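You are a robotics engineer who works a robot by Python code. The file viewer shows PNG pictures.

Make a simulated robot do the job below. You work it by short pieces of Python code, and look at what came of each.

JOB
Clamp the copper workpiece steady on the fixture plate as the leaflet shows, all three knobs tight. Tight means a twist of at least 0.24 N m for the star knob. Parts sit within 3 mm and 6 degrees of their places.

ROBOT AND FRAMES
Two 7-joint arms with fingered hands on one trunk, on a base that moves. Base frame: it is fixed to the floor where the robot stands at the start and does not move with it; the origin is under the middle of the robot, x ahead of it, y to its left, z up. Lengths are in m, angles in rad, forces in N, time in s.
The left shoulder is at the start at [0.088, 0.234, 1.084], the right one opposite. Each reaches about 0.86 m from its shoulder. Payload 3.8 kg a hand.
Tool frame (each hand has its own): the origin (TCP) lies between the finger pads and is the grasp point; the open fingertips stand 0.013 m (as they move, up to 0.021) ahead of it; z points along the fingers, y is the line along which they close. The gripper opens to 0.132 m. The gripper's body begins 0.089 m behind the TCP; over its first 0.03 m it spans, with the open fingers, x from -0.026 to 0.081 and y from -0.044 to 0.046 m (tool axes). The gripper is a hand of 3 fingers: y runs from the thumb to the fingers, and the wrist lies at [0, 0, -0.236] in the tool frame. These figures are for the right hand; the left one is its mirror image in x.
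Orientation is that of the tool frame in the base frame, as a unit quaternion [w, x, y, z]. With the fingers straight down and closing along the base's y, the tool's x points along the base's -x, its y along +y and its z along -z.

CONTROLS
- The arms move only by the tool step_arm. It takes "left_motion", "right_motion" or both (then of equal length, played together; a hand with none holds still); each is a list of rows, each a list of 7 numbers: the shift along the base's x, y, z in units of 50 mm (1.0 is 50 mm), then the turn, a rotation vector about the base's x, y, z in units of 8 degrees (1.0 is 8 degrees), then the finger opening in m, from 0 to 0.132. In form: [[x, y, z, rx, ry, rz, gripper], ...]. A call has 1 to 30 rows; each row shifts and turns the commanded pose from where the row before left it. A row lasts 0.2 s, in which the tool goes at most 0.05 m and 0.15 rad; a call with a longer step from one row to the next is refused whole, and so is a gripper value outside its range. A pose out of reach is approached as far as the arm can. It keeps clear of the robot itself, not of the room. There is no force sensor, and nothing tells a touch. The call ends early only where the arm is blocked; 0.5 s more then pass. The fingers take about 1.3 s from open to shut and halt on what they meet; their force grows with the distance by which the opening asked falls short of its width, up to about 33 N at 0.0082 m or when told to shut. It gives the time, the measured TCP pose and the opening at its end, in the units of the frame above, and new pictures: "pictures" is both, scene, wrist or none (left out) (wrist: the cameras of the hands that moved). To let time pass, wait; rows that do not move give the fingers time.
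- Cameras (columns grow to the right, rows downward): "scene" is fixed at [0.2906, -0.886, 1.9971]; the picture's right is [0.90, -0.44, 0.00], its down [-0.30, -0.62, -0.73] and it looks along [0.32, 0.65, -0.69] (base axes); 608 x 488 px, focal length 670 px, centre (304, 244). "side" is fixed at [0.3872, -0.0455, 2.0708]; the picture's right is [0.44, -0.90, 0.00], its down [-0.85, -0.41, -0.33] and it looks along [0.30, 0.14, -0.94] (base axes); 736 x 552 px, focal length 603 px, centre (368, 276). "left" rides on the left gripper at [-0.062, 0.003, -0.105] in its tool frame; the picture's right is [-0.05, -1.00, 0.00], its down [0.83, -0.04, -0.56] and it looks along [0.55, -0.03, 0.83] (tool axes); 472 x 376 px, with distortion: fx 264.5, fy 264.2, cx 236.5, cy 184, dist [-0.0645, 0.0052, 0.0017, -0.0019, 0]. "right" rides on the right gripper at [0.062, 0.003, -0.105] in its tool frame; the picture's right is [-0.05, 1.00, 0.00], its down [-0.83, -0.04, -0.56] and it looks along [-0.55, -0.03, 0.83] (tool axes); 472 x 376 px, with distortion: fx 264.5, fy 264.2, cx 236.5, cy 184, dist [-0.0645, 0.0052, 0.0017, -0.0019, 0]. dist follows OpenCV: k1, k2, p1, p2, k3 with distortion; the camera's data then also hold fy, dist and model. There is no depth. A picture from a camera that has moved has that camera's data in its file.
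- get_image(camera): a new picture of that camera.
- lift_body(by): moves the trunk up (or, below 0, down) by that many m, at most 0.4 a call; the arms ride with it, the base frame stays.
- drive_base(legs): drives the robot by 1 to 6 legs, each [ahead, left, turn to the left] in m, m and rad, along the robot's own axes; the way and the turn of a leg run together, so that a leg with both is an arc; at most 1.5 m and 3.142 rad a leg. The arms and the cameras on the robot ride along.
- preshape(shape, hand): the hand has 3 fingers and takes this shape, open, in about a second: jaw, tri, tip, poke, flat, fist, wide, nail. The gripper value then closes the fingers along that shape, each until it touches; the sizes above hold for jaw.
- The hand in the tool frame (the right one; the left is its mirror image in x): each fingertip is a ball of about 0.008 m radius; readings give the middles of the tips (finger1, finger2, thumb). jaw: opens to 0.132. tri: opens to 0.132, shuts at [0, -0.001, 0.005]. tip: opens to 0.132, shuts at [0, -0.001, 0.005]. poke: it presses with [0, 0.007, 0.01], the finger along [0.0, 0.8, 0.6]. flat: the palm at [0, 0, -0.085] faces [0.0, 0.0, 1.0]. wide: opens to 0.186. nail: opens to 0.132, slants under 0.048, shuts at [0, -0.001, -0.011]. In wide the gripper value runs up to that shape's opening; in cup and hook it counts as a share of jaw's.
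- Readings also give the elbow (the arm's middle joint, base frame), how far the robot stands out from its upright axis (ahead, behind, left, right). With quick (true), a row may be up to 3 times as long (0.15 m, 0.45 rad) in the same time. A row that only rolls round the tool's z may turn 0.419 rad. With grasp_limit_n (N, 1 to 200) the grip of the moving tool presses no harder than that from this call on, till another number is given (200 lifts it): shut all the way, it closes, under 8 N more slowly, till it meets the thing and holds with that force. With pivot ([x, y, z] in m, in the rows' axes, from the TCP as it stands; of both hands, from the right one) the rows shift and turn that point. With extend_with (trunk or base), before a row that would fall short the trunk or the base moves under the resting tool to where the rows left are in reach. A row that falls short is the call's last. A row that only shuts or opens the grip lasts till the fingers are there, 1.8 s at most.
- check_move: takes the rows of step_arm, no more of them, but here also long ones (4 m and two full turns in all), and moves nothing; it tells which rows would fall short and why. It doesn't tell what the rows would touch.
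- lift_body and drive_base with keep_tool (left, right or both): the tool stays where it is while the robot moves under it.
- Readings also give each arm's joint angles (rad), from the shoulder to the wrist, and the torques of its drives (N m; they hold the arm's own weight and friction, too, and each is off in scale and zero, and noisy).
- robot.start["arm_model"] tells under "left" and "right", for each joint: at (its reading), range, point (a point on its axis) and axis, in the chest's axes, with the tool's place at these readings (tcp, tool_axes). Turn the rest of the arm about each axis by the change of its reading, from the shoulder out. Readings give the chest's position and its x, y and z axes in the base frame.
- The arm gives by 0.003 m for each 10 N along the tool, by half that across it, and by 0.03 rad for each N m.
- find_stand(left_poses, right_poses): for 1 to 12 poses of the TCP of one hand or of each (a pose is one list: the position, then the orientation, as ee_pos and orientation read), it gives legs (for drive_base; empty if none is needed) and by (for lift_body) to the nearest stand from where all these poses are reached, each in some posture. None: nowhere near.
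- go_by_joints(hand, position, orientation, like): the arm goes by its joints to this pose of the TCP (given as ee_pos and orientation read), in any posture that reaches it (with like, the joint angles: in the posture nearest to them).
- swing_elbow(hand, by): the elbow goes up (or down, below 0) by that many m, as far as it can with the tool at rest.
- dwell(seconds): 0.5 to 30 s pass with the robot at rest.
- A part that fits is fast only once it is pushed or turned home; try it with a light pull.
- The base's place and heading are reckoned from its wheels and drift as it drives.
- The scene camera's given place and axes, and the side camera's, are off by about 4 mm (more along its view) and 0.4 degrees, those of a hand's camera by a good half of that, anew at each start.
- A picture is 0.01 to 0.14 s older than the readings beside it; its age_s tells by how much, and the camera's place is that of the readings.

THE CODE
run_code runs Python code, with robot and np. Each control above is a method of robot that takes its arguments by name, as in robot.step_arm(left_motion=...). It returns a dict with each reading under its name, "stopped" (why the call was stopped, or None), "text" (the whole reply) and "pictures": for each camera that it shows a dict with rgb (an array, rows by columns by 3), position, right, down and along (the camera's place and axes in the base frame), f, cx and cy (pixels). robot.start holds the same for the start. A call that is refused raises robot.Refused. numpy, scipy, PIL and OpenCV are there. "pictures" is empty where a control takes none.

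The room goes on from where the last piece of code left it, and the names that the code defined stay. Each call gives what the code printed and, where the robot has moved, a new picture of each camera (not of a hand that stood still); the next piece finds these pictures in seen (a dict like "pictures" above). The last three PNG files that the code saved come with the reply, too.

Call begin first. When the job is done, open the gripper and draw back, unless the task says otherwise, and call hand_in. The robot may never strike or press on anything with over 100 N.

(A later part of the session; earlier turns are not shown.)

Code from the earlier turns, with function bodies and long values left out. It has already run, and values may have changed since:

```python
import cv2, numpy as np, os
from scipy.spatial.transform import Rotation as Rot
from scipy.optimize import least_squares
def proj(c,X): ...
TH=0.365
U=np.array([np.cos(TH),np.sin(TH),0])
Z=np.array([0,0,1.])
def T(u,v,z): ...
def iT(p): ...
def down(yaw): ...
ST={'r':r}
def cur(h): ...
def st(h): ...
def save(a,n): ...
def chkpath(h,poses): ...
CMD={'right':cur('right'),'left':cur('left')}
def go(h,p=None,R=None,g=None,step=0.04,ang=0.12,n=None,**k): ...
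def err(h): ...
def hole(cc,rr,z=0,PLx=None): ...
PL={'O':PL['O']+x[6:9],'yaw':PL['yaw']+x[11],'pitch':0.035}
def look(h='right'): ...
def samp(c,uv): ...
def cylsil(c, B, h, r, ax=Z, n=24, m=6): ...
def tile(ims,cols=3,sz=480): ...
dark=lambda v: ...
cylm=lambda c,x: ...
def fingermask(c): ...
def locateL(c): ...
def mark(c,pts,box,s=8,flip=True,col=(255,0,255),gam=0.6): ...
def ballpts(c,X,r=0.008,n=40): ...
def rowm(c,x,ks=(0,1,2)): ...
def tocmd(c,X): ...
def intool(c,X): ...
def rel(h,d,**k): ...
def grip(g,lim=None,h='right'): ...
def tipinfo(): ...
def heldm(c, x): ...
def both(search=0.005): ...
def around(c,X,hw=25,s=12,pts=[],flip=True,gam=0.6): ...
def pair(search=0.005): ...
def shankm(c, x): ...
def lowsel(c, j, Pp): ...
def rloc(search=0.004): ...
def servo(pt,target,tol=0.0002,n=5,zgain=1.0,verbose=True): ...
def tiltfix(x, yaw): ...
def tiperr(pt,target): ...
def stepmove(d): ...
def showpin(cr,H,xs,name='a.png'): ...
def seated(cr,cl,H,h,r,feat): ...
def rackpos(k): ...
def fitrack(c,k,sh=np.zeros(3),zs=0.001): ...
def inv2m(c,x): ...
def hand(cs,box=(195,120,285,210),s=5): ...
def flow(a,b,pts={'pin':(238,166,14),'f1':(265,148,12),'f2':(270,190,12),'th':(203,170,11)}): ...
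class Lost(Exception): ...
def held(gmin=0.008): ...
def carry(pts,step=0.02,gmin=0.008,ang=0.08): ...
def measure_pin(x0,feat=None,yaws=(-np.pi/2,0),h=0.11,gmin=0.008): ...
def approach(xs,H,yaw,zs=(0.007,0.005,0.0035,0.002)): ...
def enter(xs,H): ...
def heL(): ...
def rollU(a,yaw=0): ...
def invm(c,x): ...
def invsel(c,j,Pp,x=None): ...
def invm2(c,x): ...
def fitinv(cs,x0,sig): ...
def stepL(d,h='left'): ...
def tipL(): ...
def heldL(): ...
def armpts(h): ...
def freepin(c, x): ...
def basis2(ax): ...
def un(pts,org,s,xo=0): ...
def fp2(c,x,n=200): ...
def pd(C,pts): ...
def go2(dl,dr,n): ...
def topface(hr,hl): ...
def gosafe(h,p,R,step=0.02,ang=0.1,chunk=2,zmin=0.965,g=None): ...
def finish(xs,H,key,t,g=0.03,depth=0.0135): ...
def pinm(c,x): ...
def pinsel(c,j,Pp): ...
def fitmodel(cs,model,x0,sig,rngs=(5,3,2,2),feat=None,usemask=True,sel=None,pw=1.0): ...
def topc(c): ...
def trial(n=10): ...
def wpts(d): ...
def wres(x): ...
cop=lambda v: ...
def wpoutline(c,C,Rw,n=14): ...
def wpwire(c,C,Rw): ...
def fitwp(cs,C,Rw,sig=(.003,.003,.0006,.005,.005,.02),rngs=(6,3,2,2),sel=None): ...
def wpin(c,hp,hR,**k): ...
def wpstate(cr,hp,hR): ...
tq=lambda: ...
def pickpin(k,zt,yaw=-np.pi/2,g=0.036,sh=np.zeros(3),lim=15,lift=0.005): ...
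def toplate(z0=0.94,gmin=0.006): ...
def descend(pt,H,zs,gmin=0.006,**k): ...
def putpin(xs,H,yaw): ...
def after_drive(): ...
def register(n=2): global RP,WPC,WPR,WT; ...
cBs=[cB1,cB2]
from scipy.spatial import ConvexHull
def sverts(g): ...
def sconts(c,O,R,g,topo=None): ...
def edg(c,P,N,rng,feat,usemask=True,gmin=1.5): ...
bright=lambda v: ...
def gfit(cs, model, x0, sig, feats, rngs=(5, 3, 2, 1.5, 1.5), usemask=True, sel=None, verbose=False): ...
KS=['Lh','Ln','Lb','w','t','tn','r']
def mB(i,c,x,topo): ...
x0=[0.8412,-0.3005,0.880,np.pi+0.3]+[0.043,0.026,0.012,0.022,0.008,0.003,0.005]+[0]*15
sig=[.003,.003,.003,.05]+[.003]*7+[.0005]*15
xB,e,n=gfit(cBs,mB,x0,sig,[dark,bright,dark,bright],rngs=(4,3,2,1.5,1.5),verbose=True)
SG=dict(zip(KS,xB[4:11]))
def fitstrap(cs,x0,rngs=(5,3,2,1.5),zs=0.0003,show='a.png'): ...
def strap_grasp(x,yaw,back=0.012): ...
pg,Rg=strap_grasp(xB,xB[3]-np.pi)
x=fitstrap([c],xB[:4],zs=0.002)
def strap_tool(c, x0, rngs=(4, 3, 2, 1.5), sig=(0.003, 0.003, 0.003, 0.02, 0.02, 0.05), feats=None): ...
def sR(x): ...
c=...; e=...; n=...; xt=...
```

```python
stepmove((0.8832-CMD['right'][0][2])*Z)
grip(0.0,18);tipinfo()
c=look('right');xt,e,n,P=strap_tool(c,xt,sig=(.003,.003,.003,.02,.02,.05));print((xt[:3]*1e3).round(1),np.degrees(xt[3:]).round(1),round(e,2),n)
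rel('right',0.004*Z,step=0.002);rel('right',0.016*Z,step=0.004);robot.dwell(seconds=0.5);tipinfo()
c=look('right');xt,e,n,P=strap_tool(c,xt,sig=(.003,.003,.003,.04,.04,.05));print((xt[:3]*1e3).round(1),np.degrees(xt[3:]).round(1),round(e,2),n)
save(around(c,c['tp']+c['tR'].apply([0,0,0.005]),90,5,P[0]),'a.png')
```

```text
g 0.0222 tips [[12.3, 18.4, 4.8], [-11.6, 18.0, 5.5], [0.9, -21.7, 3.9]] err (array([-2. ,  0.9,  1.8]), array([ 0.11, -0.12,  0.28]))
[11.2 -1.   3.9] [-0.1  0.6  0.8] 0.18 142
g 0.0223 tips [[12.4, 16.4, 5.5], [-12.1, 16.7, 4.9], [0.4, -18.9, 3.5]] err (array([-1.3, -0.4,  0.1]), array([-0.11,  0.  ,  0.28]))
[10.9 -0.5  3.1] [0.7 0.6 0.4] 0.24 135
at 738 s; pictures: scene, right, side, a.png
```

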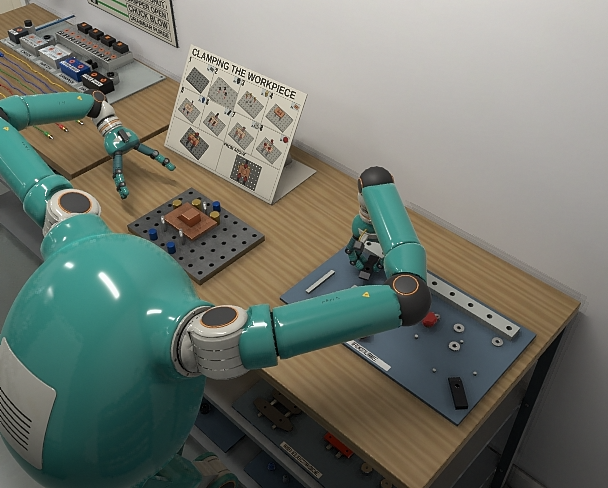

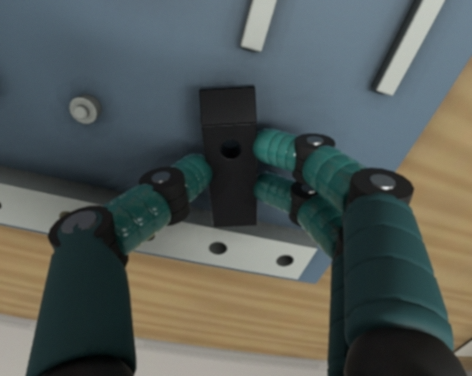

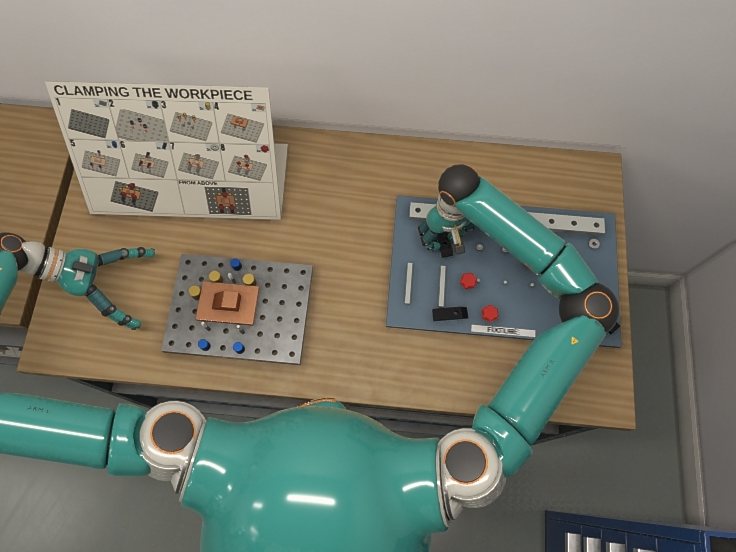

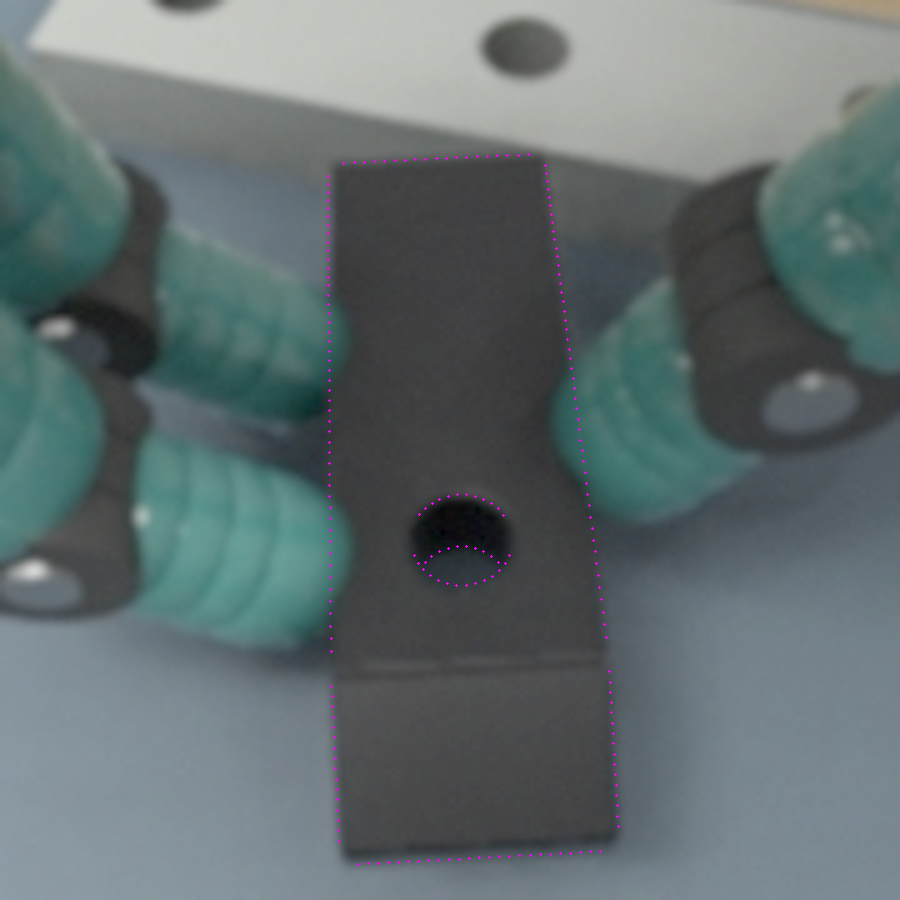

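```python
PY=PL['yaw']-TH;print(PY,iT(hole(4,2)))
S=hole(4,2,0.048)
pts=[(T(0.84,-0.28,0.925),down(0.2)),(T(0.79,-0.1,0.93),down(0)),(T(0.76,-0.02,0.965),down(PY)),(S+0.04*Z+0.011*U,down(PY))]
print(chkpath('right',pts+[(S-0.015*Z+0.011*U,down(PY))]))
carry(pts,gmin=0.018);robot.dwell(seconds=0.5)
cl=pair();cr=cl['cr'];print(len(cr['det']),cr['e'])
xt,e,n,P=strap_tool([cr,cl],xt,sig=(.003,.003,.003,.04,.04,.05),feats=lambda i,j:[dark,bright,dark,bright][j] if i==0 else [dark,'','',''][j]);print((xt[:3]*1e3).round(1),np.degrees(xt[3:]).round(1),round(e,2),n)
X=cr['tp']+cr['tR'].apply([0,0,0.005])
save(np.hstack([around(cr,X,90,4,P[0]),around(cl,X-0.015*Z,45,8,P[1])]),'a.png');st('right')
```

```text
-0.01507728766704064 [0.7293 0.13   0.8775]
every row is in reach
 g 0.0223 g 0.0223 g 0.0223 g 0.0222
13 0.0499103636067667
[11.1 -0.6  2.7] [-0.3  0.7  0.7] 0.23 194
right uvz [0.7384 0.1284 0.9664] rot [-0.45  0.08 -0.74] g 0.0222 q [2.342, -0.016, -1.187, 0.829, 1.689, -1.724, -0.199]
at 745 s; pictures: scene, right, side, a.png
```

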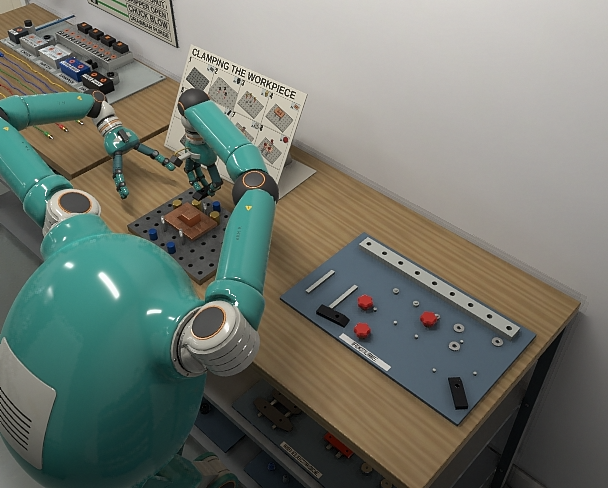

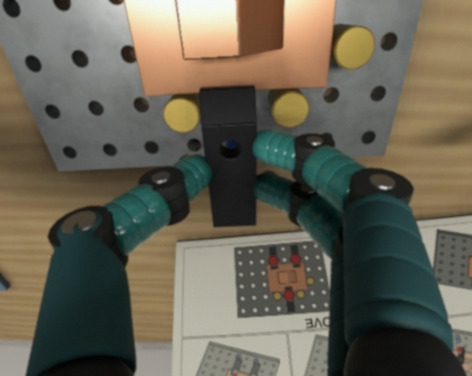

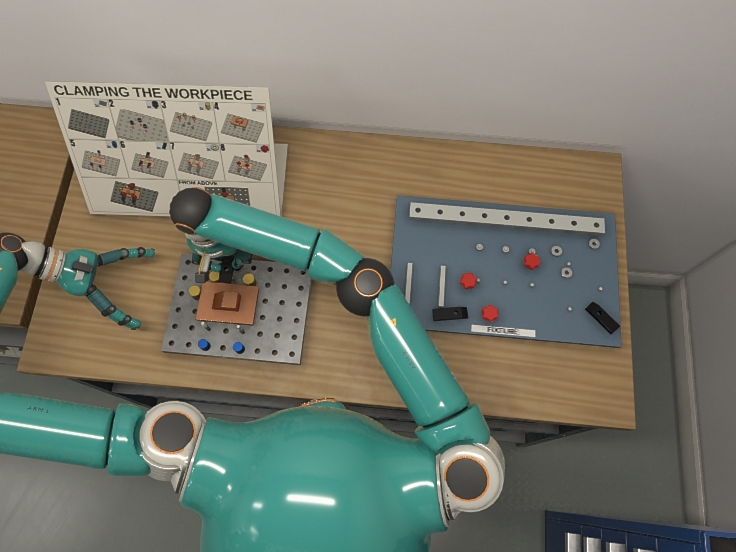

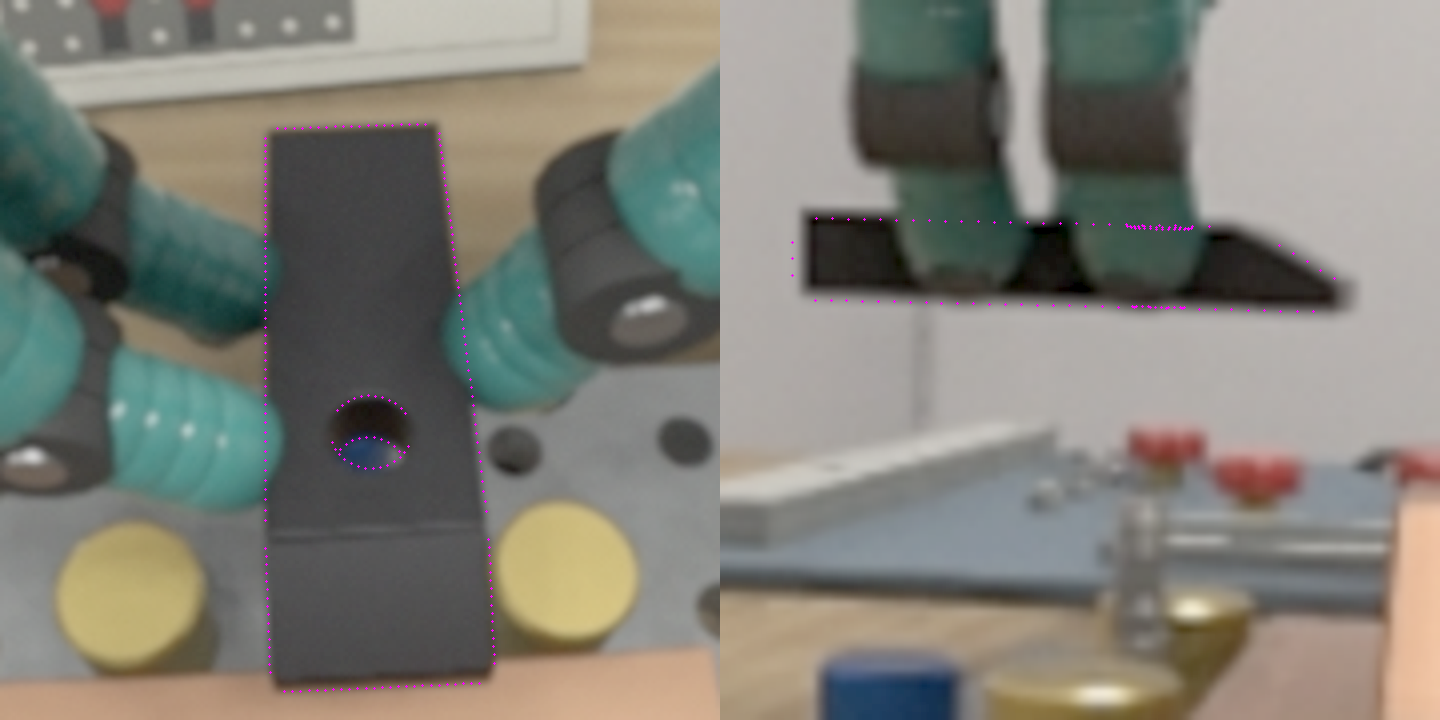

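```python
pts=np.vstack([cylsil(cl,hole(4,2),0.048,0.004),cylsil(cl,hole(4,1),0.0235,0.009),cylsil(cl,hole(3,2),0.029,0.0116),cylsil(cl,hole(3,5),0.048,0.004),cylsil(cl,hole(5,5),0.048,0.004),cylsil(cl,hole(3,6),0.0235,0.009),cylsil(cl,hole(5,6),0.0235,0.009),P[1]])
m=proj(cl,hole(4,3,0.03))[0].astype(int);print(m)
save(mark(cl,pts,(m[0]-130,m[1]-50,m[0]+90,m[1]+70),7),'a.png')
print(cl.get('e'),len(cl.get('det',[])))
```

```text
[242 163]
0.08151770156535386 11
at 745 s; pictures: a.png
```

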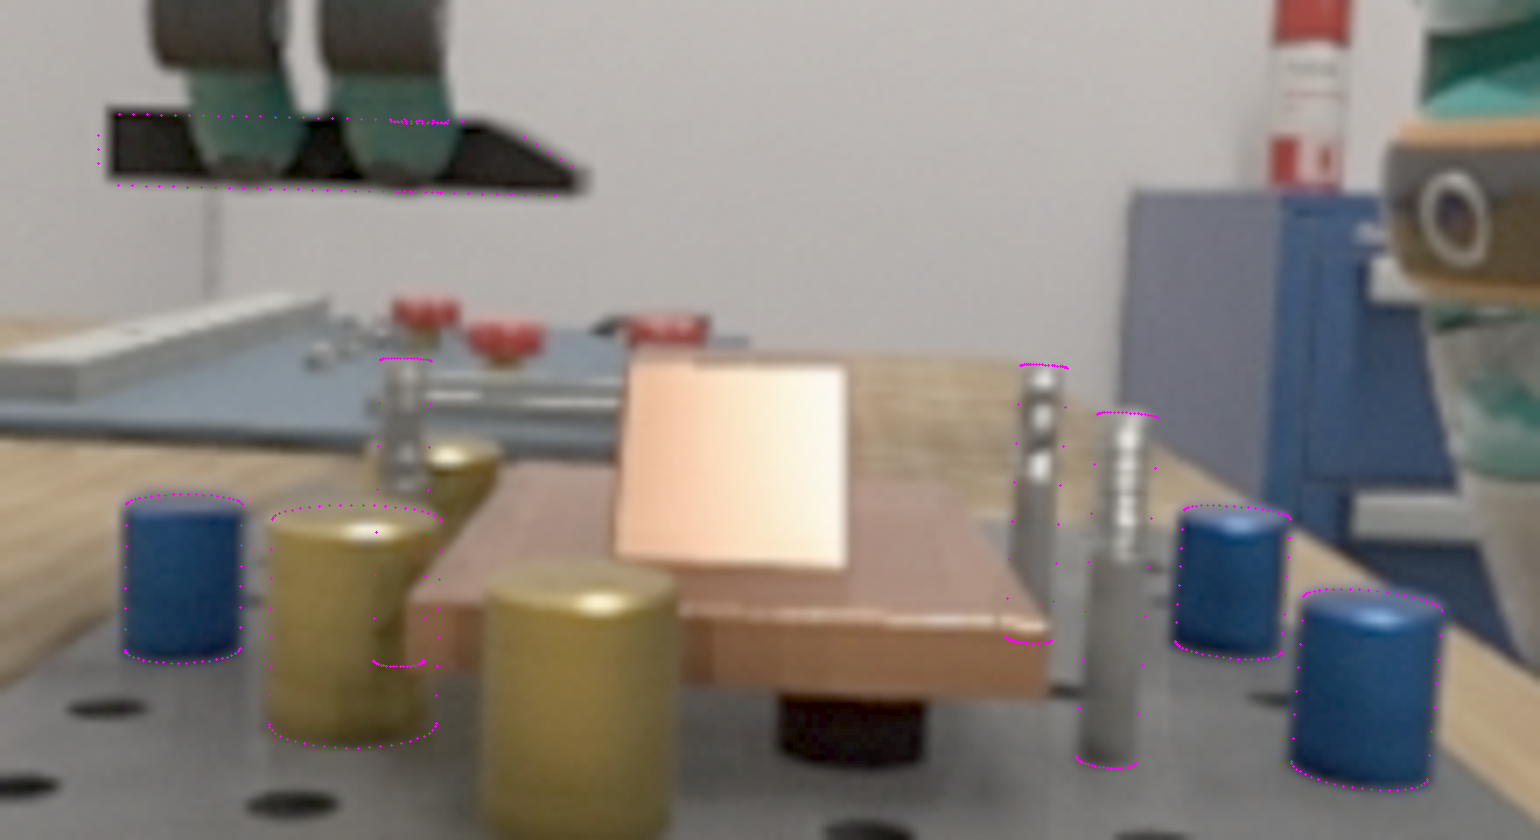

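```python
def strap_world(cs,x0,S,sig,feats,rngs=(4,3,2,1.5),g=None):
    # x: hole top centre rel. S in plate axes, rx, ry, yaw (plate axes)
    Rp=Rot.from_euler('z',PL['yaw'])
    def m(i,c,x,topo):
        gg=dict(SG) if g is None else dict(g)
        if len(x)>6:
            for k,v in zip(KS,x[6:]): gg[k]=gg[k]+v
        return sconts(c,S+Rp.apply(x[:3]),Rp*Rot.from_euler('z',x[5])*Rot.from_rotvec([x[3],x[4],0]),gg,topo)
    x,e,n=gfit(cs,m,x0,sig,feats,rngs=rngs)
    return x,e,n,[np.vstack([P for P,N in m(i,c,x,None)[0][:(4 if c['name']=='right' else 1)]]) for i,c in enumerate(cs)]
def s_init(cr,xt,S):
    Rp=Rot.from_euler('z',PL['yaw']);O=cr['tp']+cr['tR'].apply(xt[:3]);R=Rp.inv()*cr['tR']*sR(xt);y=R.as_euler('ZYX')
    return np.r_[Rp.inv().apply(O-S),y[2],y[1],y[0]]
def smeas(S,xt,show='a.png',free=False):
    cr,cl=both();cr['name']='right';cl['name']='left';x0=s_init(cr,xt,S)
    fm=lambda x:'%s rot %s'%((x[:3]*1e3).round(2),np.degrees(x[3:6]).round(2))
    print('pred ',fm(x0),len(cr['det']),round(cr['e'],3))
    xl,e,n,Pl=strap_world([cl],x0,S,[.003,1e-5,.003,1e-4,.03,1e-4],[[dark,'','','']][0],rngs=(4,3,2,1.5));print('left ',fm(xl),round(e,2),n)
    x,e,n,P=strap_world([cr,cl],xl,S,[.003,.003,.003,.02,.03,.05],lambda i,j:[dark,bright,dark,bright][j] if i==0 else [dark,'','',''][j]);print('both ',fm(x),round(e,2),n)
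    if free:
        x2,e,n,P=strap_world([cr,cl],np.r_[x,np.zeros(7)],S,[.003,.003,.003,.02,.03,.05]+[.001]*7,lambda i,j:[dark,bright,dark,bright][j] if i==0 else [dark,'','',''][j]);print('free ',fm(x2),(x2[6:]*1e3).round(2),round(e,2),n);x=x2
    X=S+x[2]*Z
    if show: save(np.hstack([around(cr,X,90,4,np.vstack([P[0],cylsil(cr,S-0.048*Z,0.048,0.004)])),around(cl,X-0.01*Z,45,8,np.vstack([P[1],cylsil(cl,S-0.048*Z,0.048,0.004)]))]),show)
    return x,xl,cr,cl
rel('right',-0.02*Z,step=0.008);robot.dwell(seconds=0.5)
x,xl,cr,cl=smeas(S,xt,free=True)
```

```text
pred  [-0.91 -2.26 17.35] rot [  0.09  -0.72 179.36] 12 0.053
left  [-2.37 -2.26 17.51] rot [  0.09  -0.1  179.36] 0.15 43
both  [-0.93 -2.27 17.25] rot [  0.02  -0.61 179.36] 0.19 191
free  [-1.42 -2.19 17.63] rot [  0.9   -0.46 179.21] [ 0.01 -0.44  1.03 -0.26 -0.05  0.96  0.07] 0.13 202
at 747 s; pictures: scene, right, side, a.png
```

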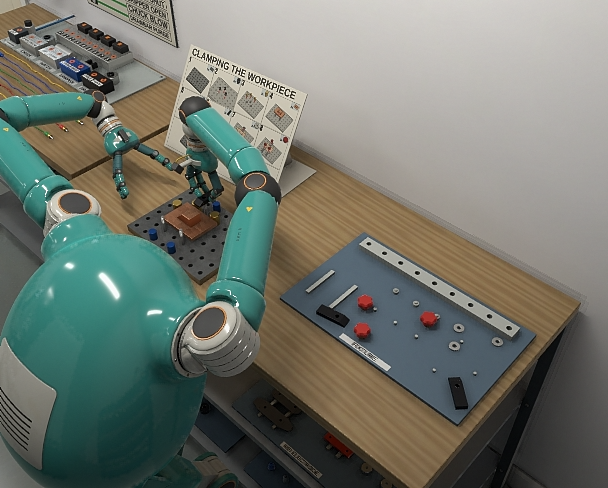

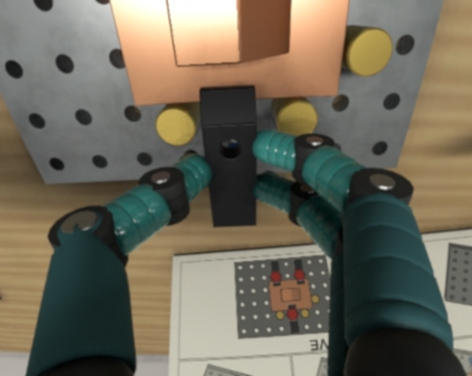

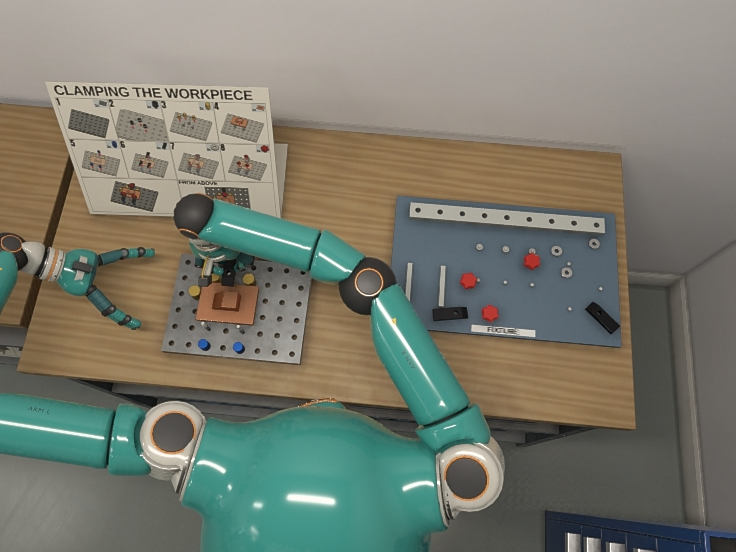

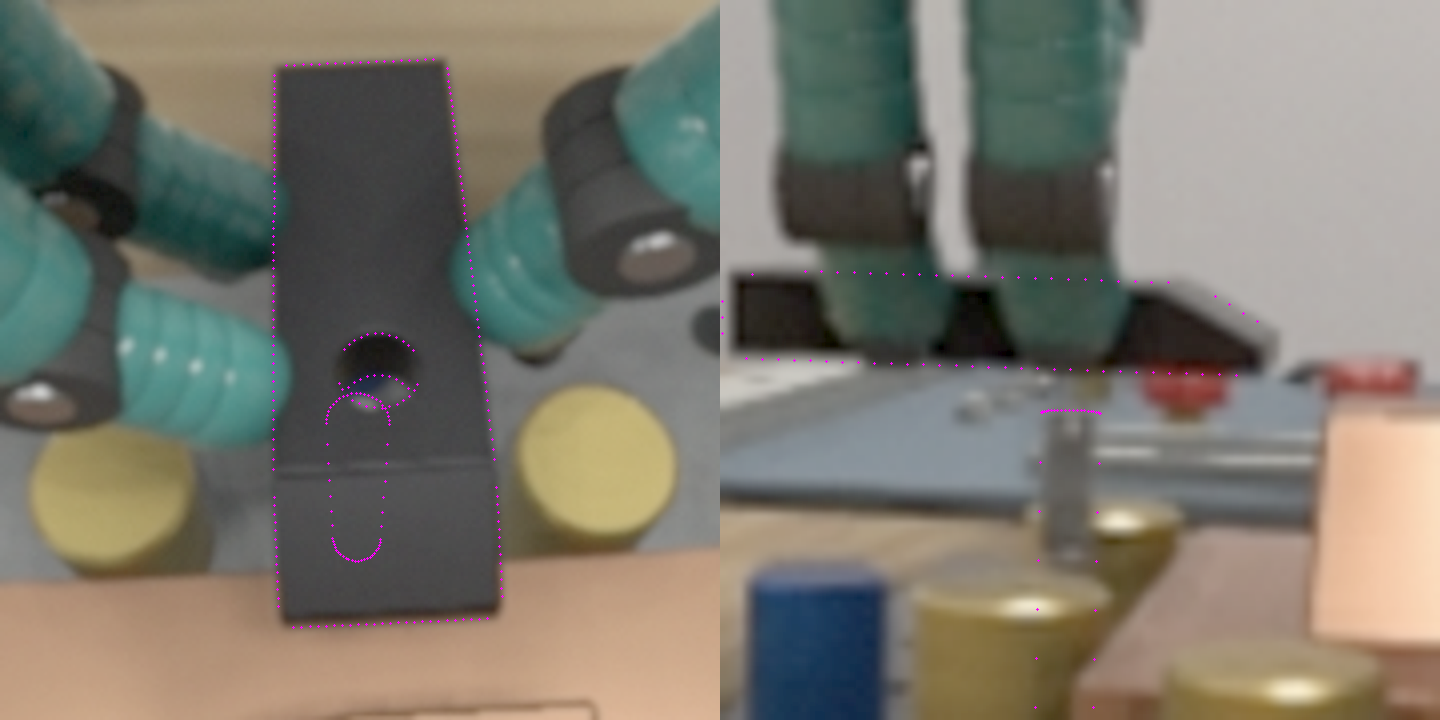

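```python
go('right',R=Rot.from_euler('z',np.radians(0.7))*CMD['right'][1])
ph=np.array([0.0117,-0.0006,0.0027])   # hole top centre in tool (between the two estimates)
cr,e=descend(ph,S,[0.0155,0.0135,0.012],gain=1.0,gmin=0.018)
x,xl,cr,cl=smeas(S,xt)
im=around(cr,S,22,20,np.vstack([proj(cr,S+0.004*np.c_[np.cos(np.linspace(0,6.28,30)),np.sin(np.linspace(0,6.28,30)),np.zeros(30)])]),gam=0.5)
save(np.hstack([im,around(cr,S,22,20,[],gam=0.5)]),'b.png')
```

```text
z15.5 [-0.62 -0.14 15.29] 11 0.049
 z13.5 [-0.19 -0.16 13.87] 11 0.051
 z12.0 [-0.17  0.01 12.02] 11 0.05
pred  [ 0.44  0.01 12.05] rot [  0.07  -0.71 179.89] 11 0.056
left  [-0.82  0.01 11.91] rot [  0.07   0.15 179.89] 0.18 47
both  [ 0.47 -0.   11.78] rot [  0.17  -0.4  179.86] 0.21 197
at 750 s; pictures: scene, right, side, a.png, b.png
```

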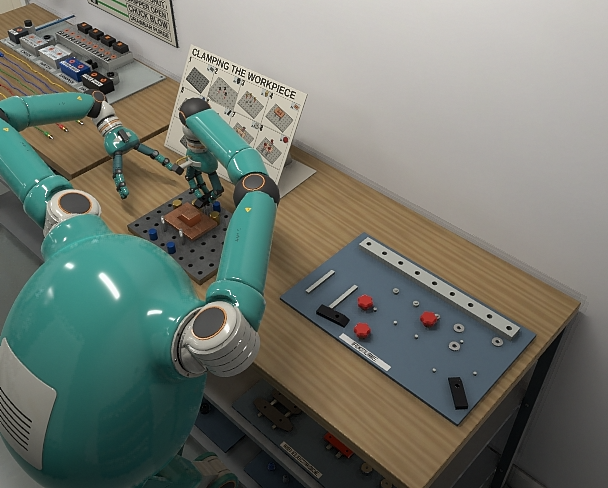

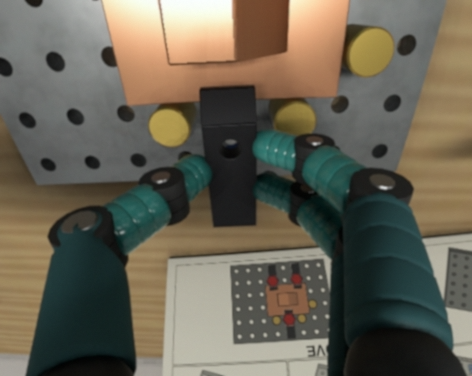

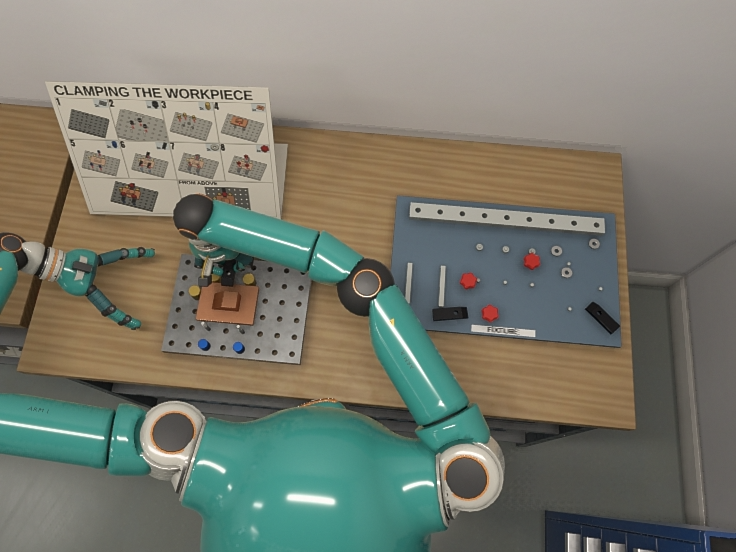

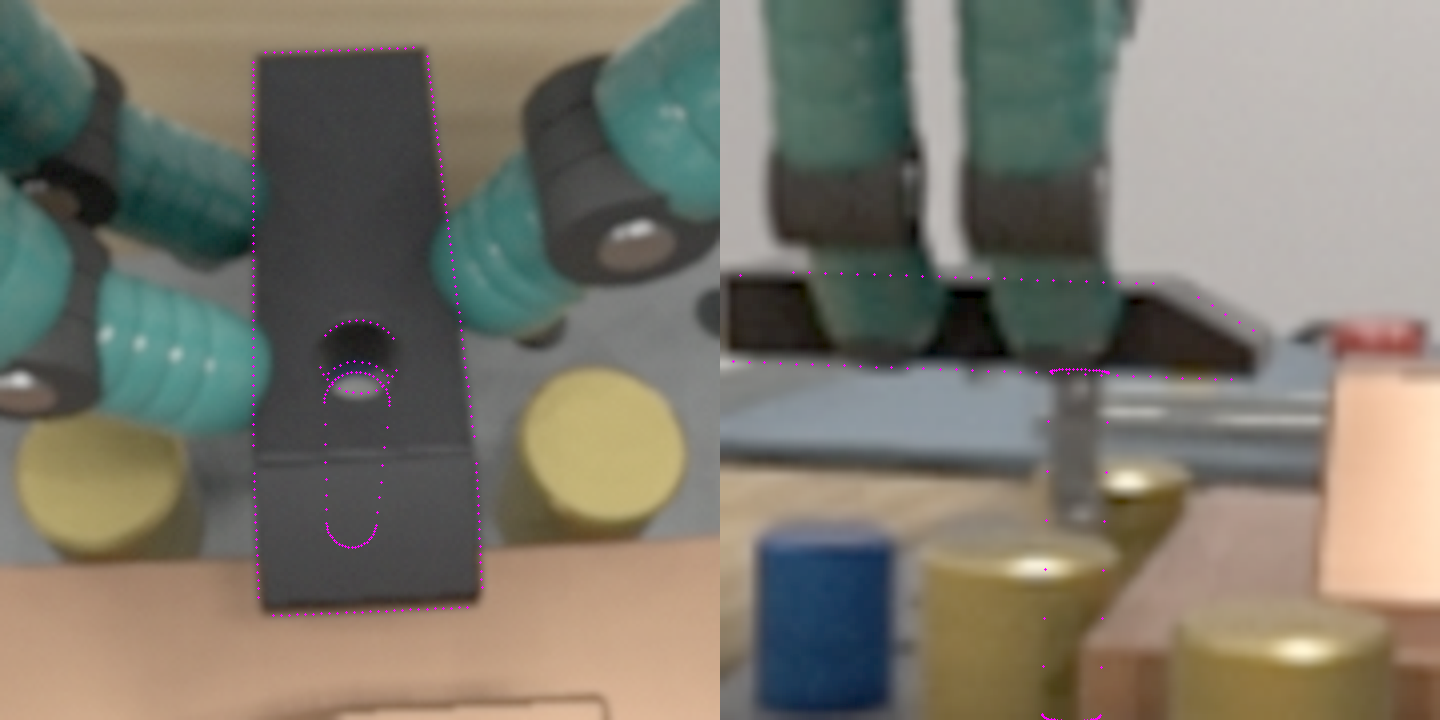

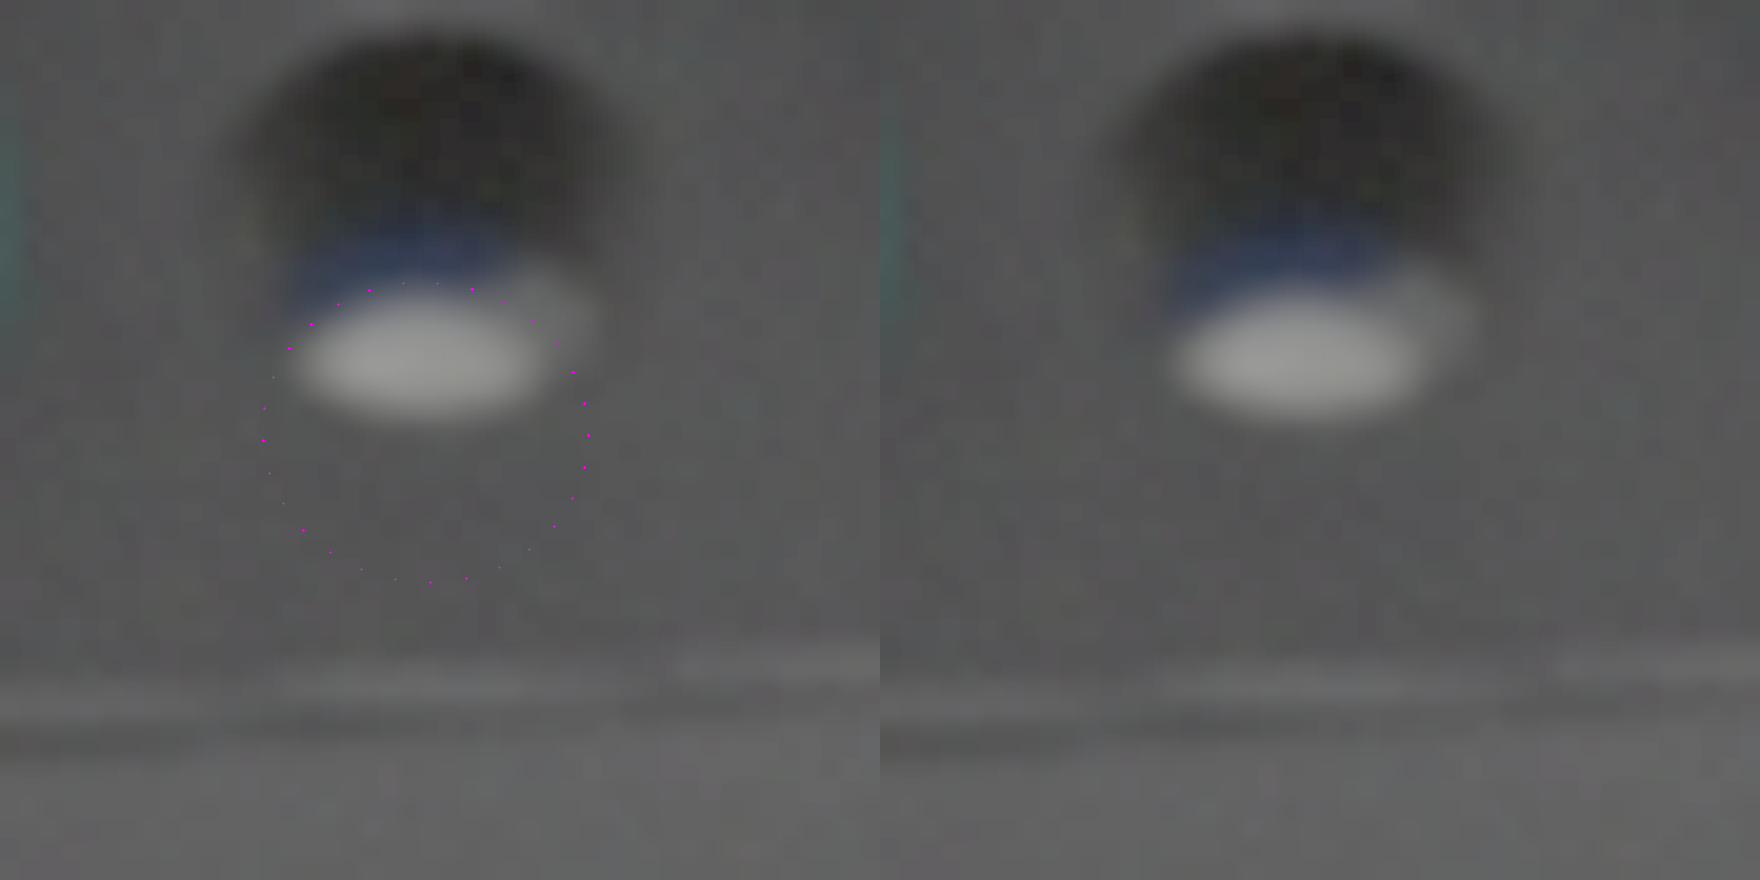

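```python
cr,e=descend(ph,S,[0.0105,0.009,0.007,0.004],gain=0.6,gmin=0.018)
x,xl,cr,cl=smeas(S,xt);tipinfo()
save(around(cr,S,22,20,[],gam=0.5),'b.png')
```

```text
z10.5 [ 0.01  0.08 10.26] 11 0.049
 z9.0 [0.01 0.12 8.68] 11 0.046
 z7.0 [-0.01  0.15  7.09] 11 0.051
 z4.0 [0.02 0.24 4.92] 11 0.052
pred  [0.63 0.24 4.96] rot [  0.04  -0.69 179.87] 11 0.051
left  [-0.68  0.24  4.54] rot [  0.04   0.82 179.87] 0.33 43
both  [0.75 0.22 4.36] rot [  0.21  -0.16 179.84] 0.21 198
g 0.0222 tips [[12.4, 16.4, 5.5], [-12.0, 16.0, 4.6], [0.4, -18.9, 3.5]] err (array([-1.5, -1.1,  0.7]), array([-0.13, -0.09, -0.02]))
at 753 s; pictures: scene, right, side, a.png, b.png
```

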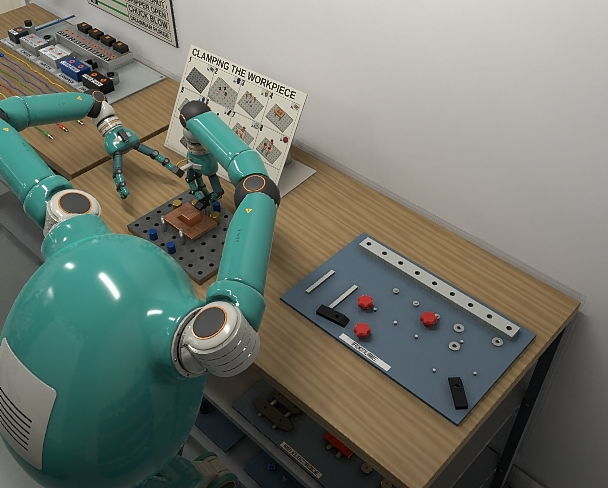

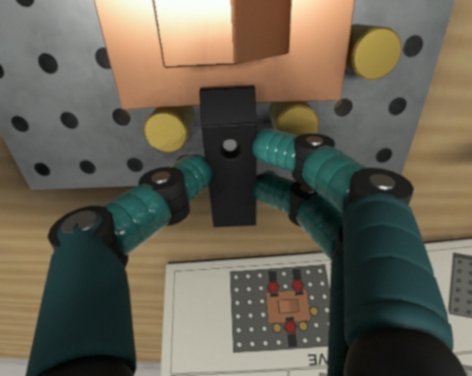

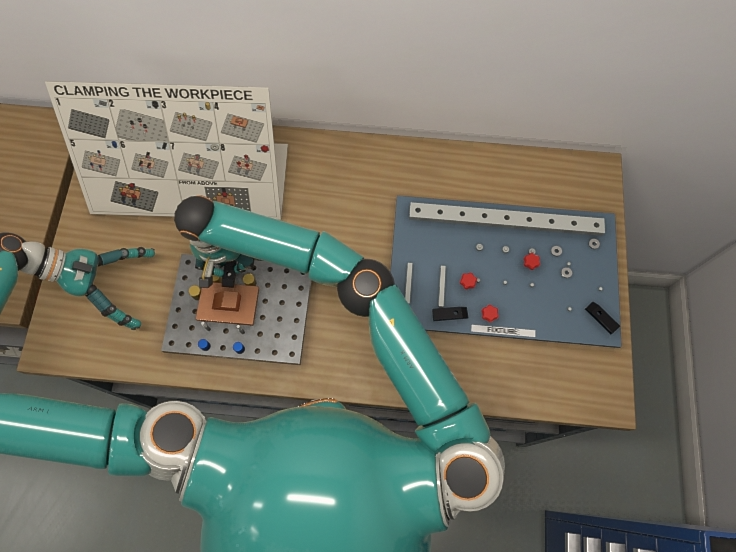

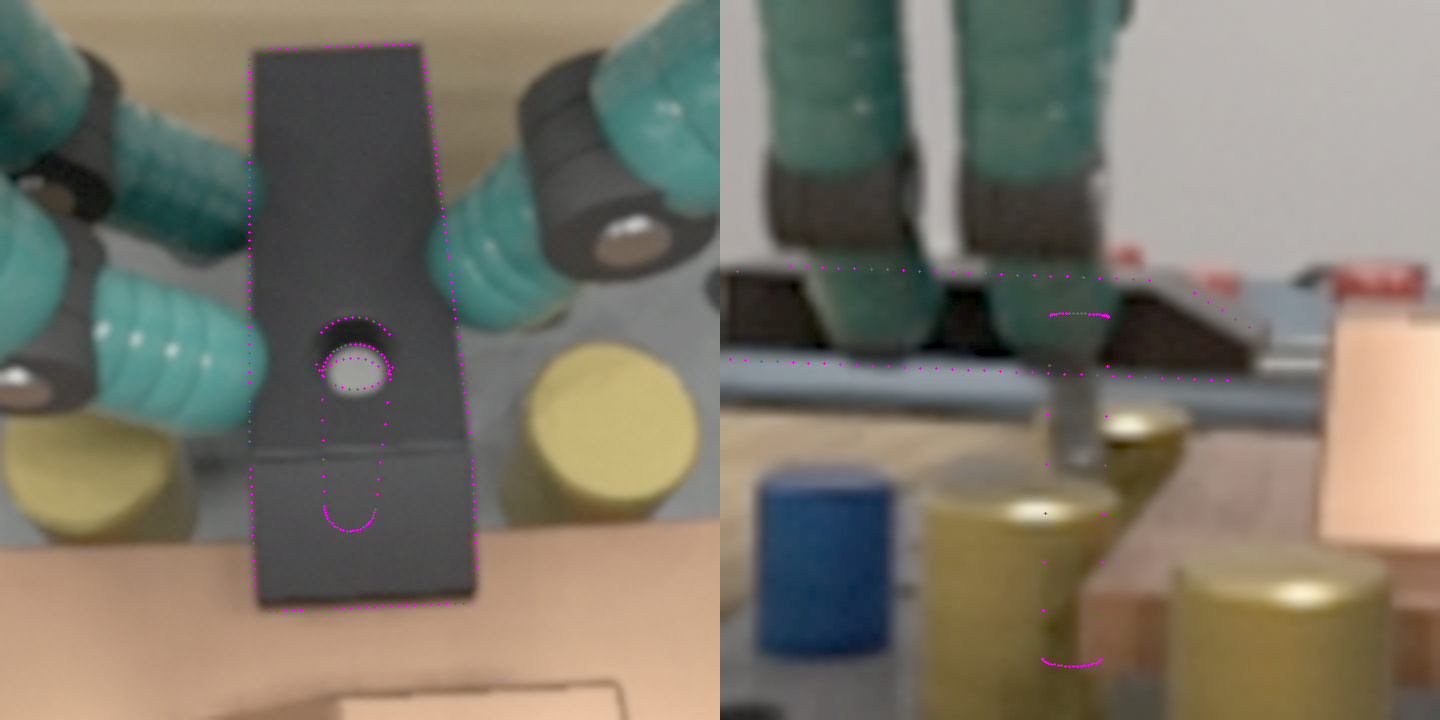

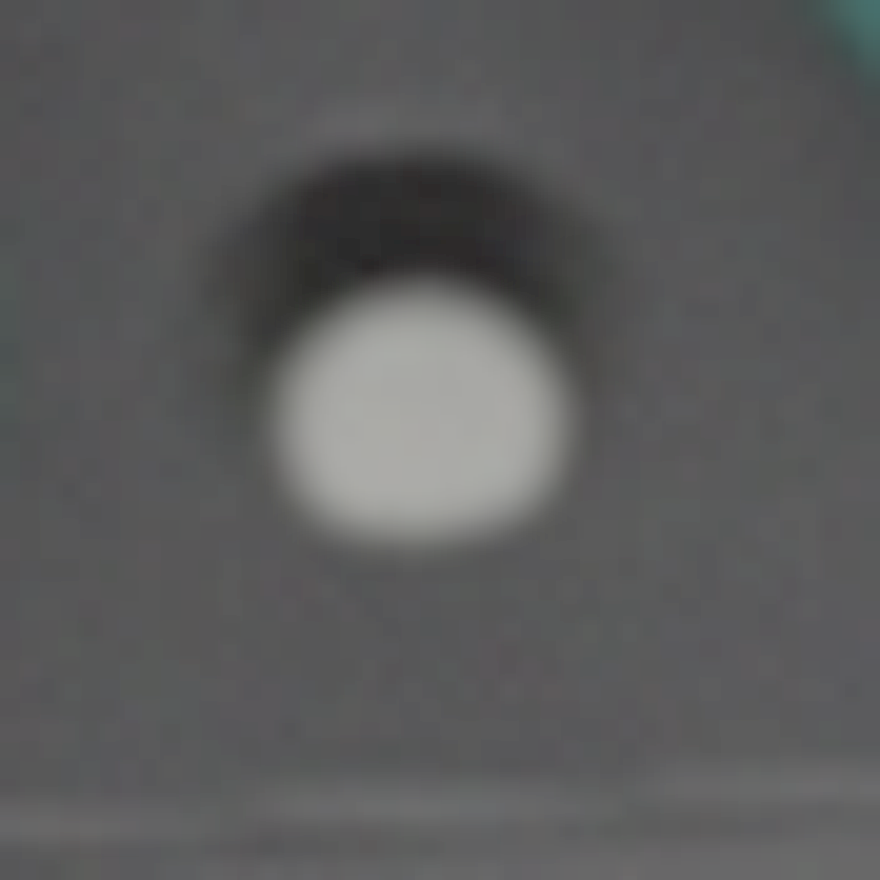

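```python
cr,e=descend(ph,S,[0.0,-0.004,-0.007,-0.009,-0.0105],gain=0.5,gmin=0.018)
x,xl,cr,cl=smeas(S,xt);tipinfo()
```

```text
z0.0 [-0.3   0.13 -0.39] 11 0.054
 z-4.0 [ 0.02 -0.03 -4.38] 10 0.08
 z-7.0 [ 0.03  0.13 -7.03] 7 0.053
 z-9.0 [ 0.09  0.22 -8.63] 7 0.077
 z-10.5 [  0.27   0.33 -10.76] 6 0.044
pred  [  0.86   0.31 -10.71] rot [  0.1   -0.84 179.85] 6 0.042
left  [ -0.8    0.31 -10.53] rot [  0.1    0.68 179.85] 0.33 40
both  [  0.9   -0.13 -11.06] rot [ -0.42  -0.37 179.59] 0.15 168
g 0.0215 tips [[12.3, 15.5, 5.4], [-11.9, 16.2, 4.0], [0.5, -20.1, 2.4]] err (array([-1.7, -0.7, -0. ]), array([-0.13, -0.09, -0.02]))
at 756 s; pictures: scene, right, side, a.png
```

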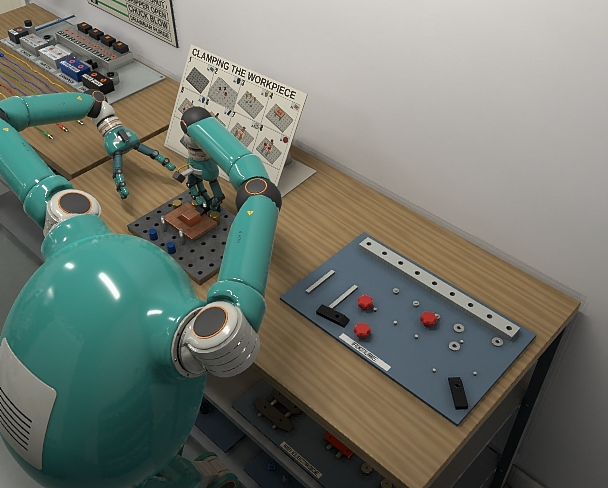

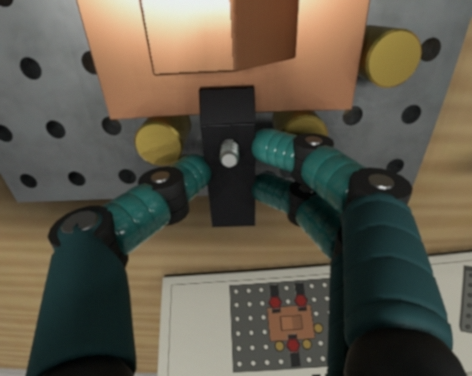

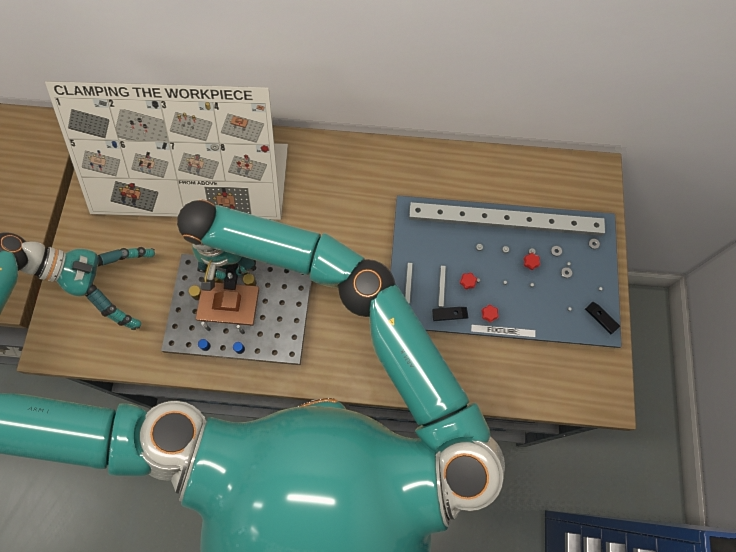

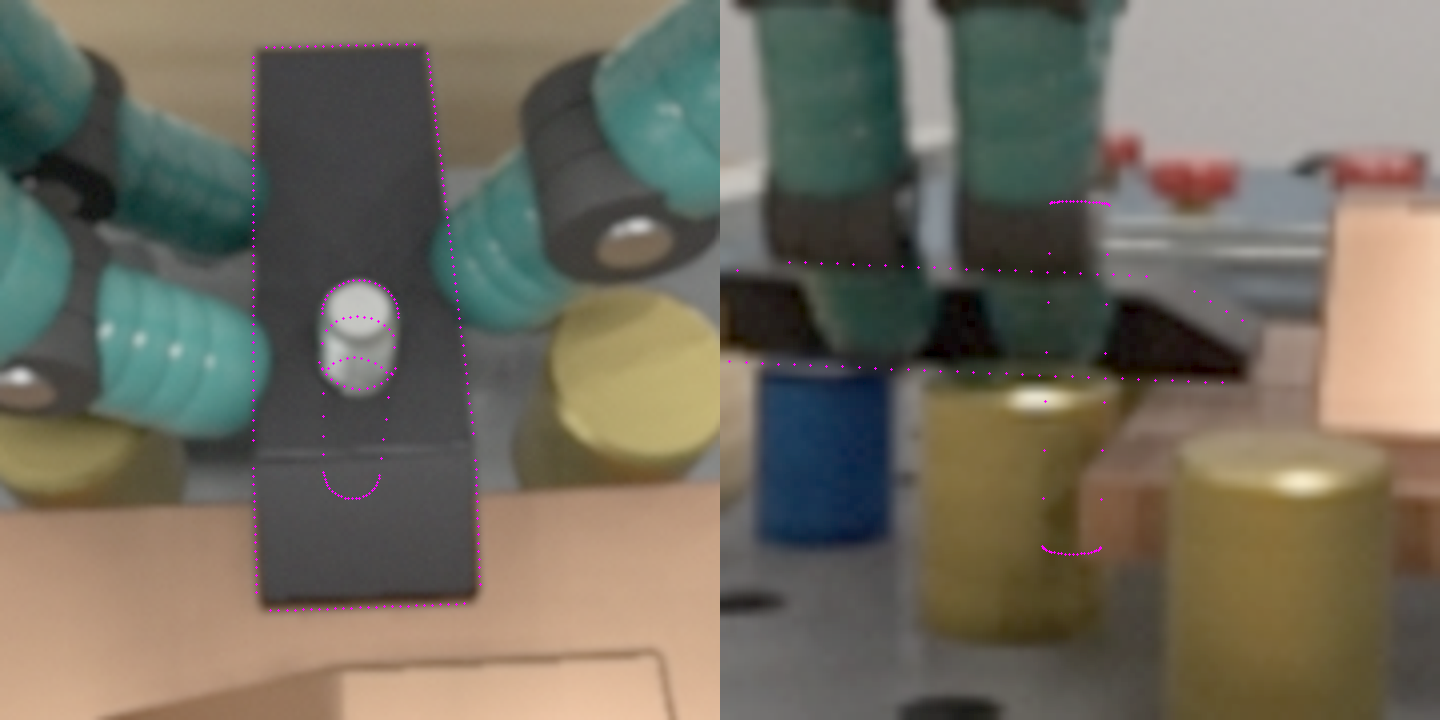

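```python
stepmove(0.0012*Z)
grip(0.0285);robot.dwell(seconds=0.5);tipinfo()
rel('right',0.014*Z,step=0.004);grip(0.06);rel('right',0.02*Z,step=0.01);robot.dwell(seconds=0.5)
def scheck(S,yaw,show='a.png',z=-0.0145):
    cr,cl=both();cr['name']='right';cl['name']='left'
    x,e,n,P=strap_world([cr,cl],[0,0,z,0,0,yaw],S,[.002,.002,.002,.02,.02,.08],lambda i,j:[dark,'','',''][j],rngs=(5,4,3,2,1.5))
    print('strap',(x[:3]*1e3).round(2),np.degrees(x[3:6]).round(2),round(e,2),n,len(cr['det']))
    X=S+z*Z-0.01*Rot.from_euler('z',PL['yaw']+yaw).apply([1,0,0])
    if show: save(np.hstack([around(cr,X,90,4,P[0]),around(cl,X,45,8,P[1])]),show)
    return x,cr,cl
x,cr,cl=scheck(S,np.pi)
```

```text
g 0.0289 tips [[12.2, 18.2, 5.6], [-11.5, 19.3, 4.4], [0.9, -23.0, 3.3]] err (array([-0.3, -0.8,  0.6]), array([-0.15, -0.2 , -0.02]))
strap [  1.15  -0.29 -13.84] [ -1.94  -1.15 179.4 ] 0.18 186 12
at 762 s; pictures: scene, right, side, a.png
```

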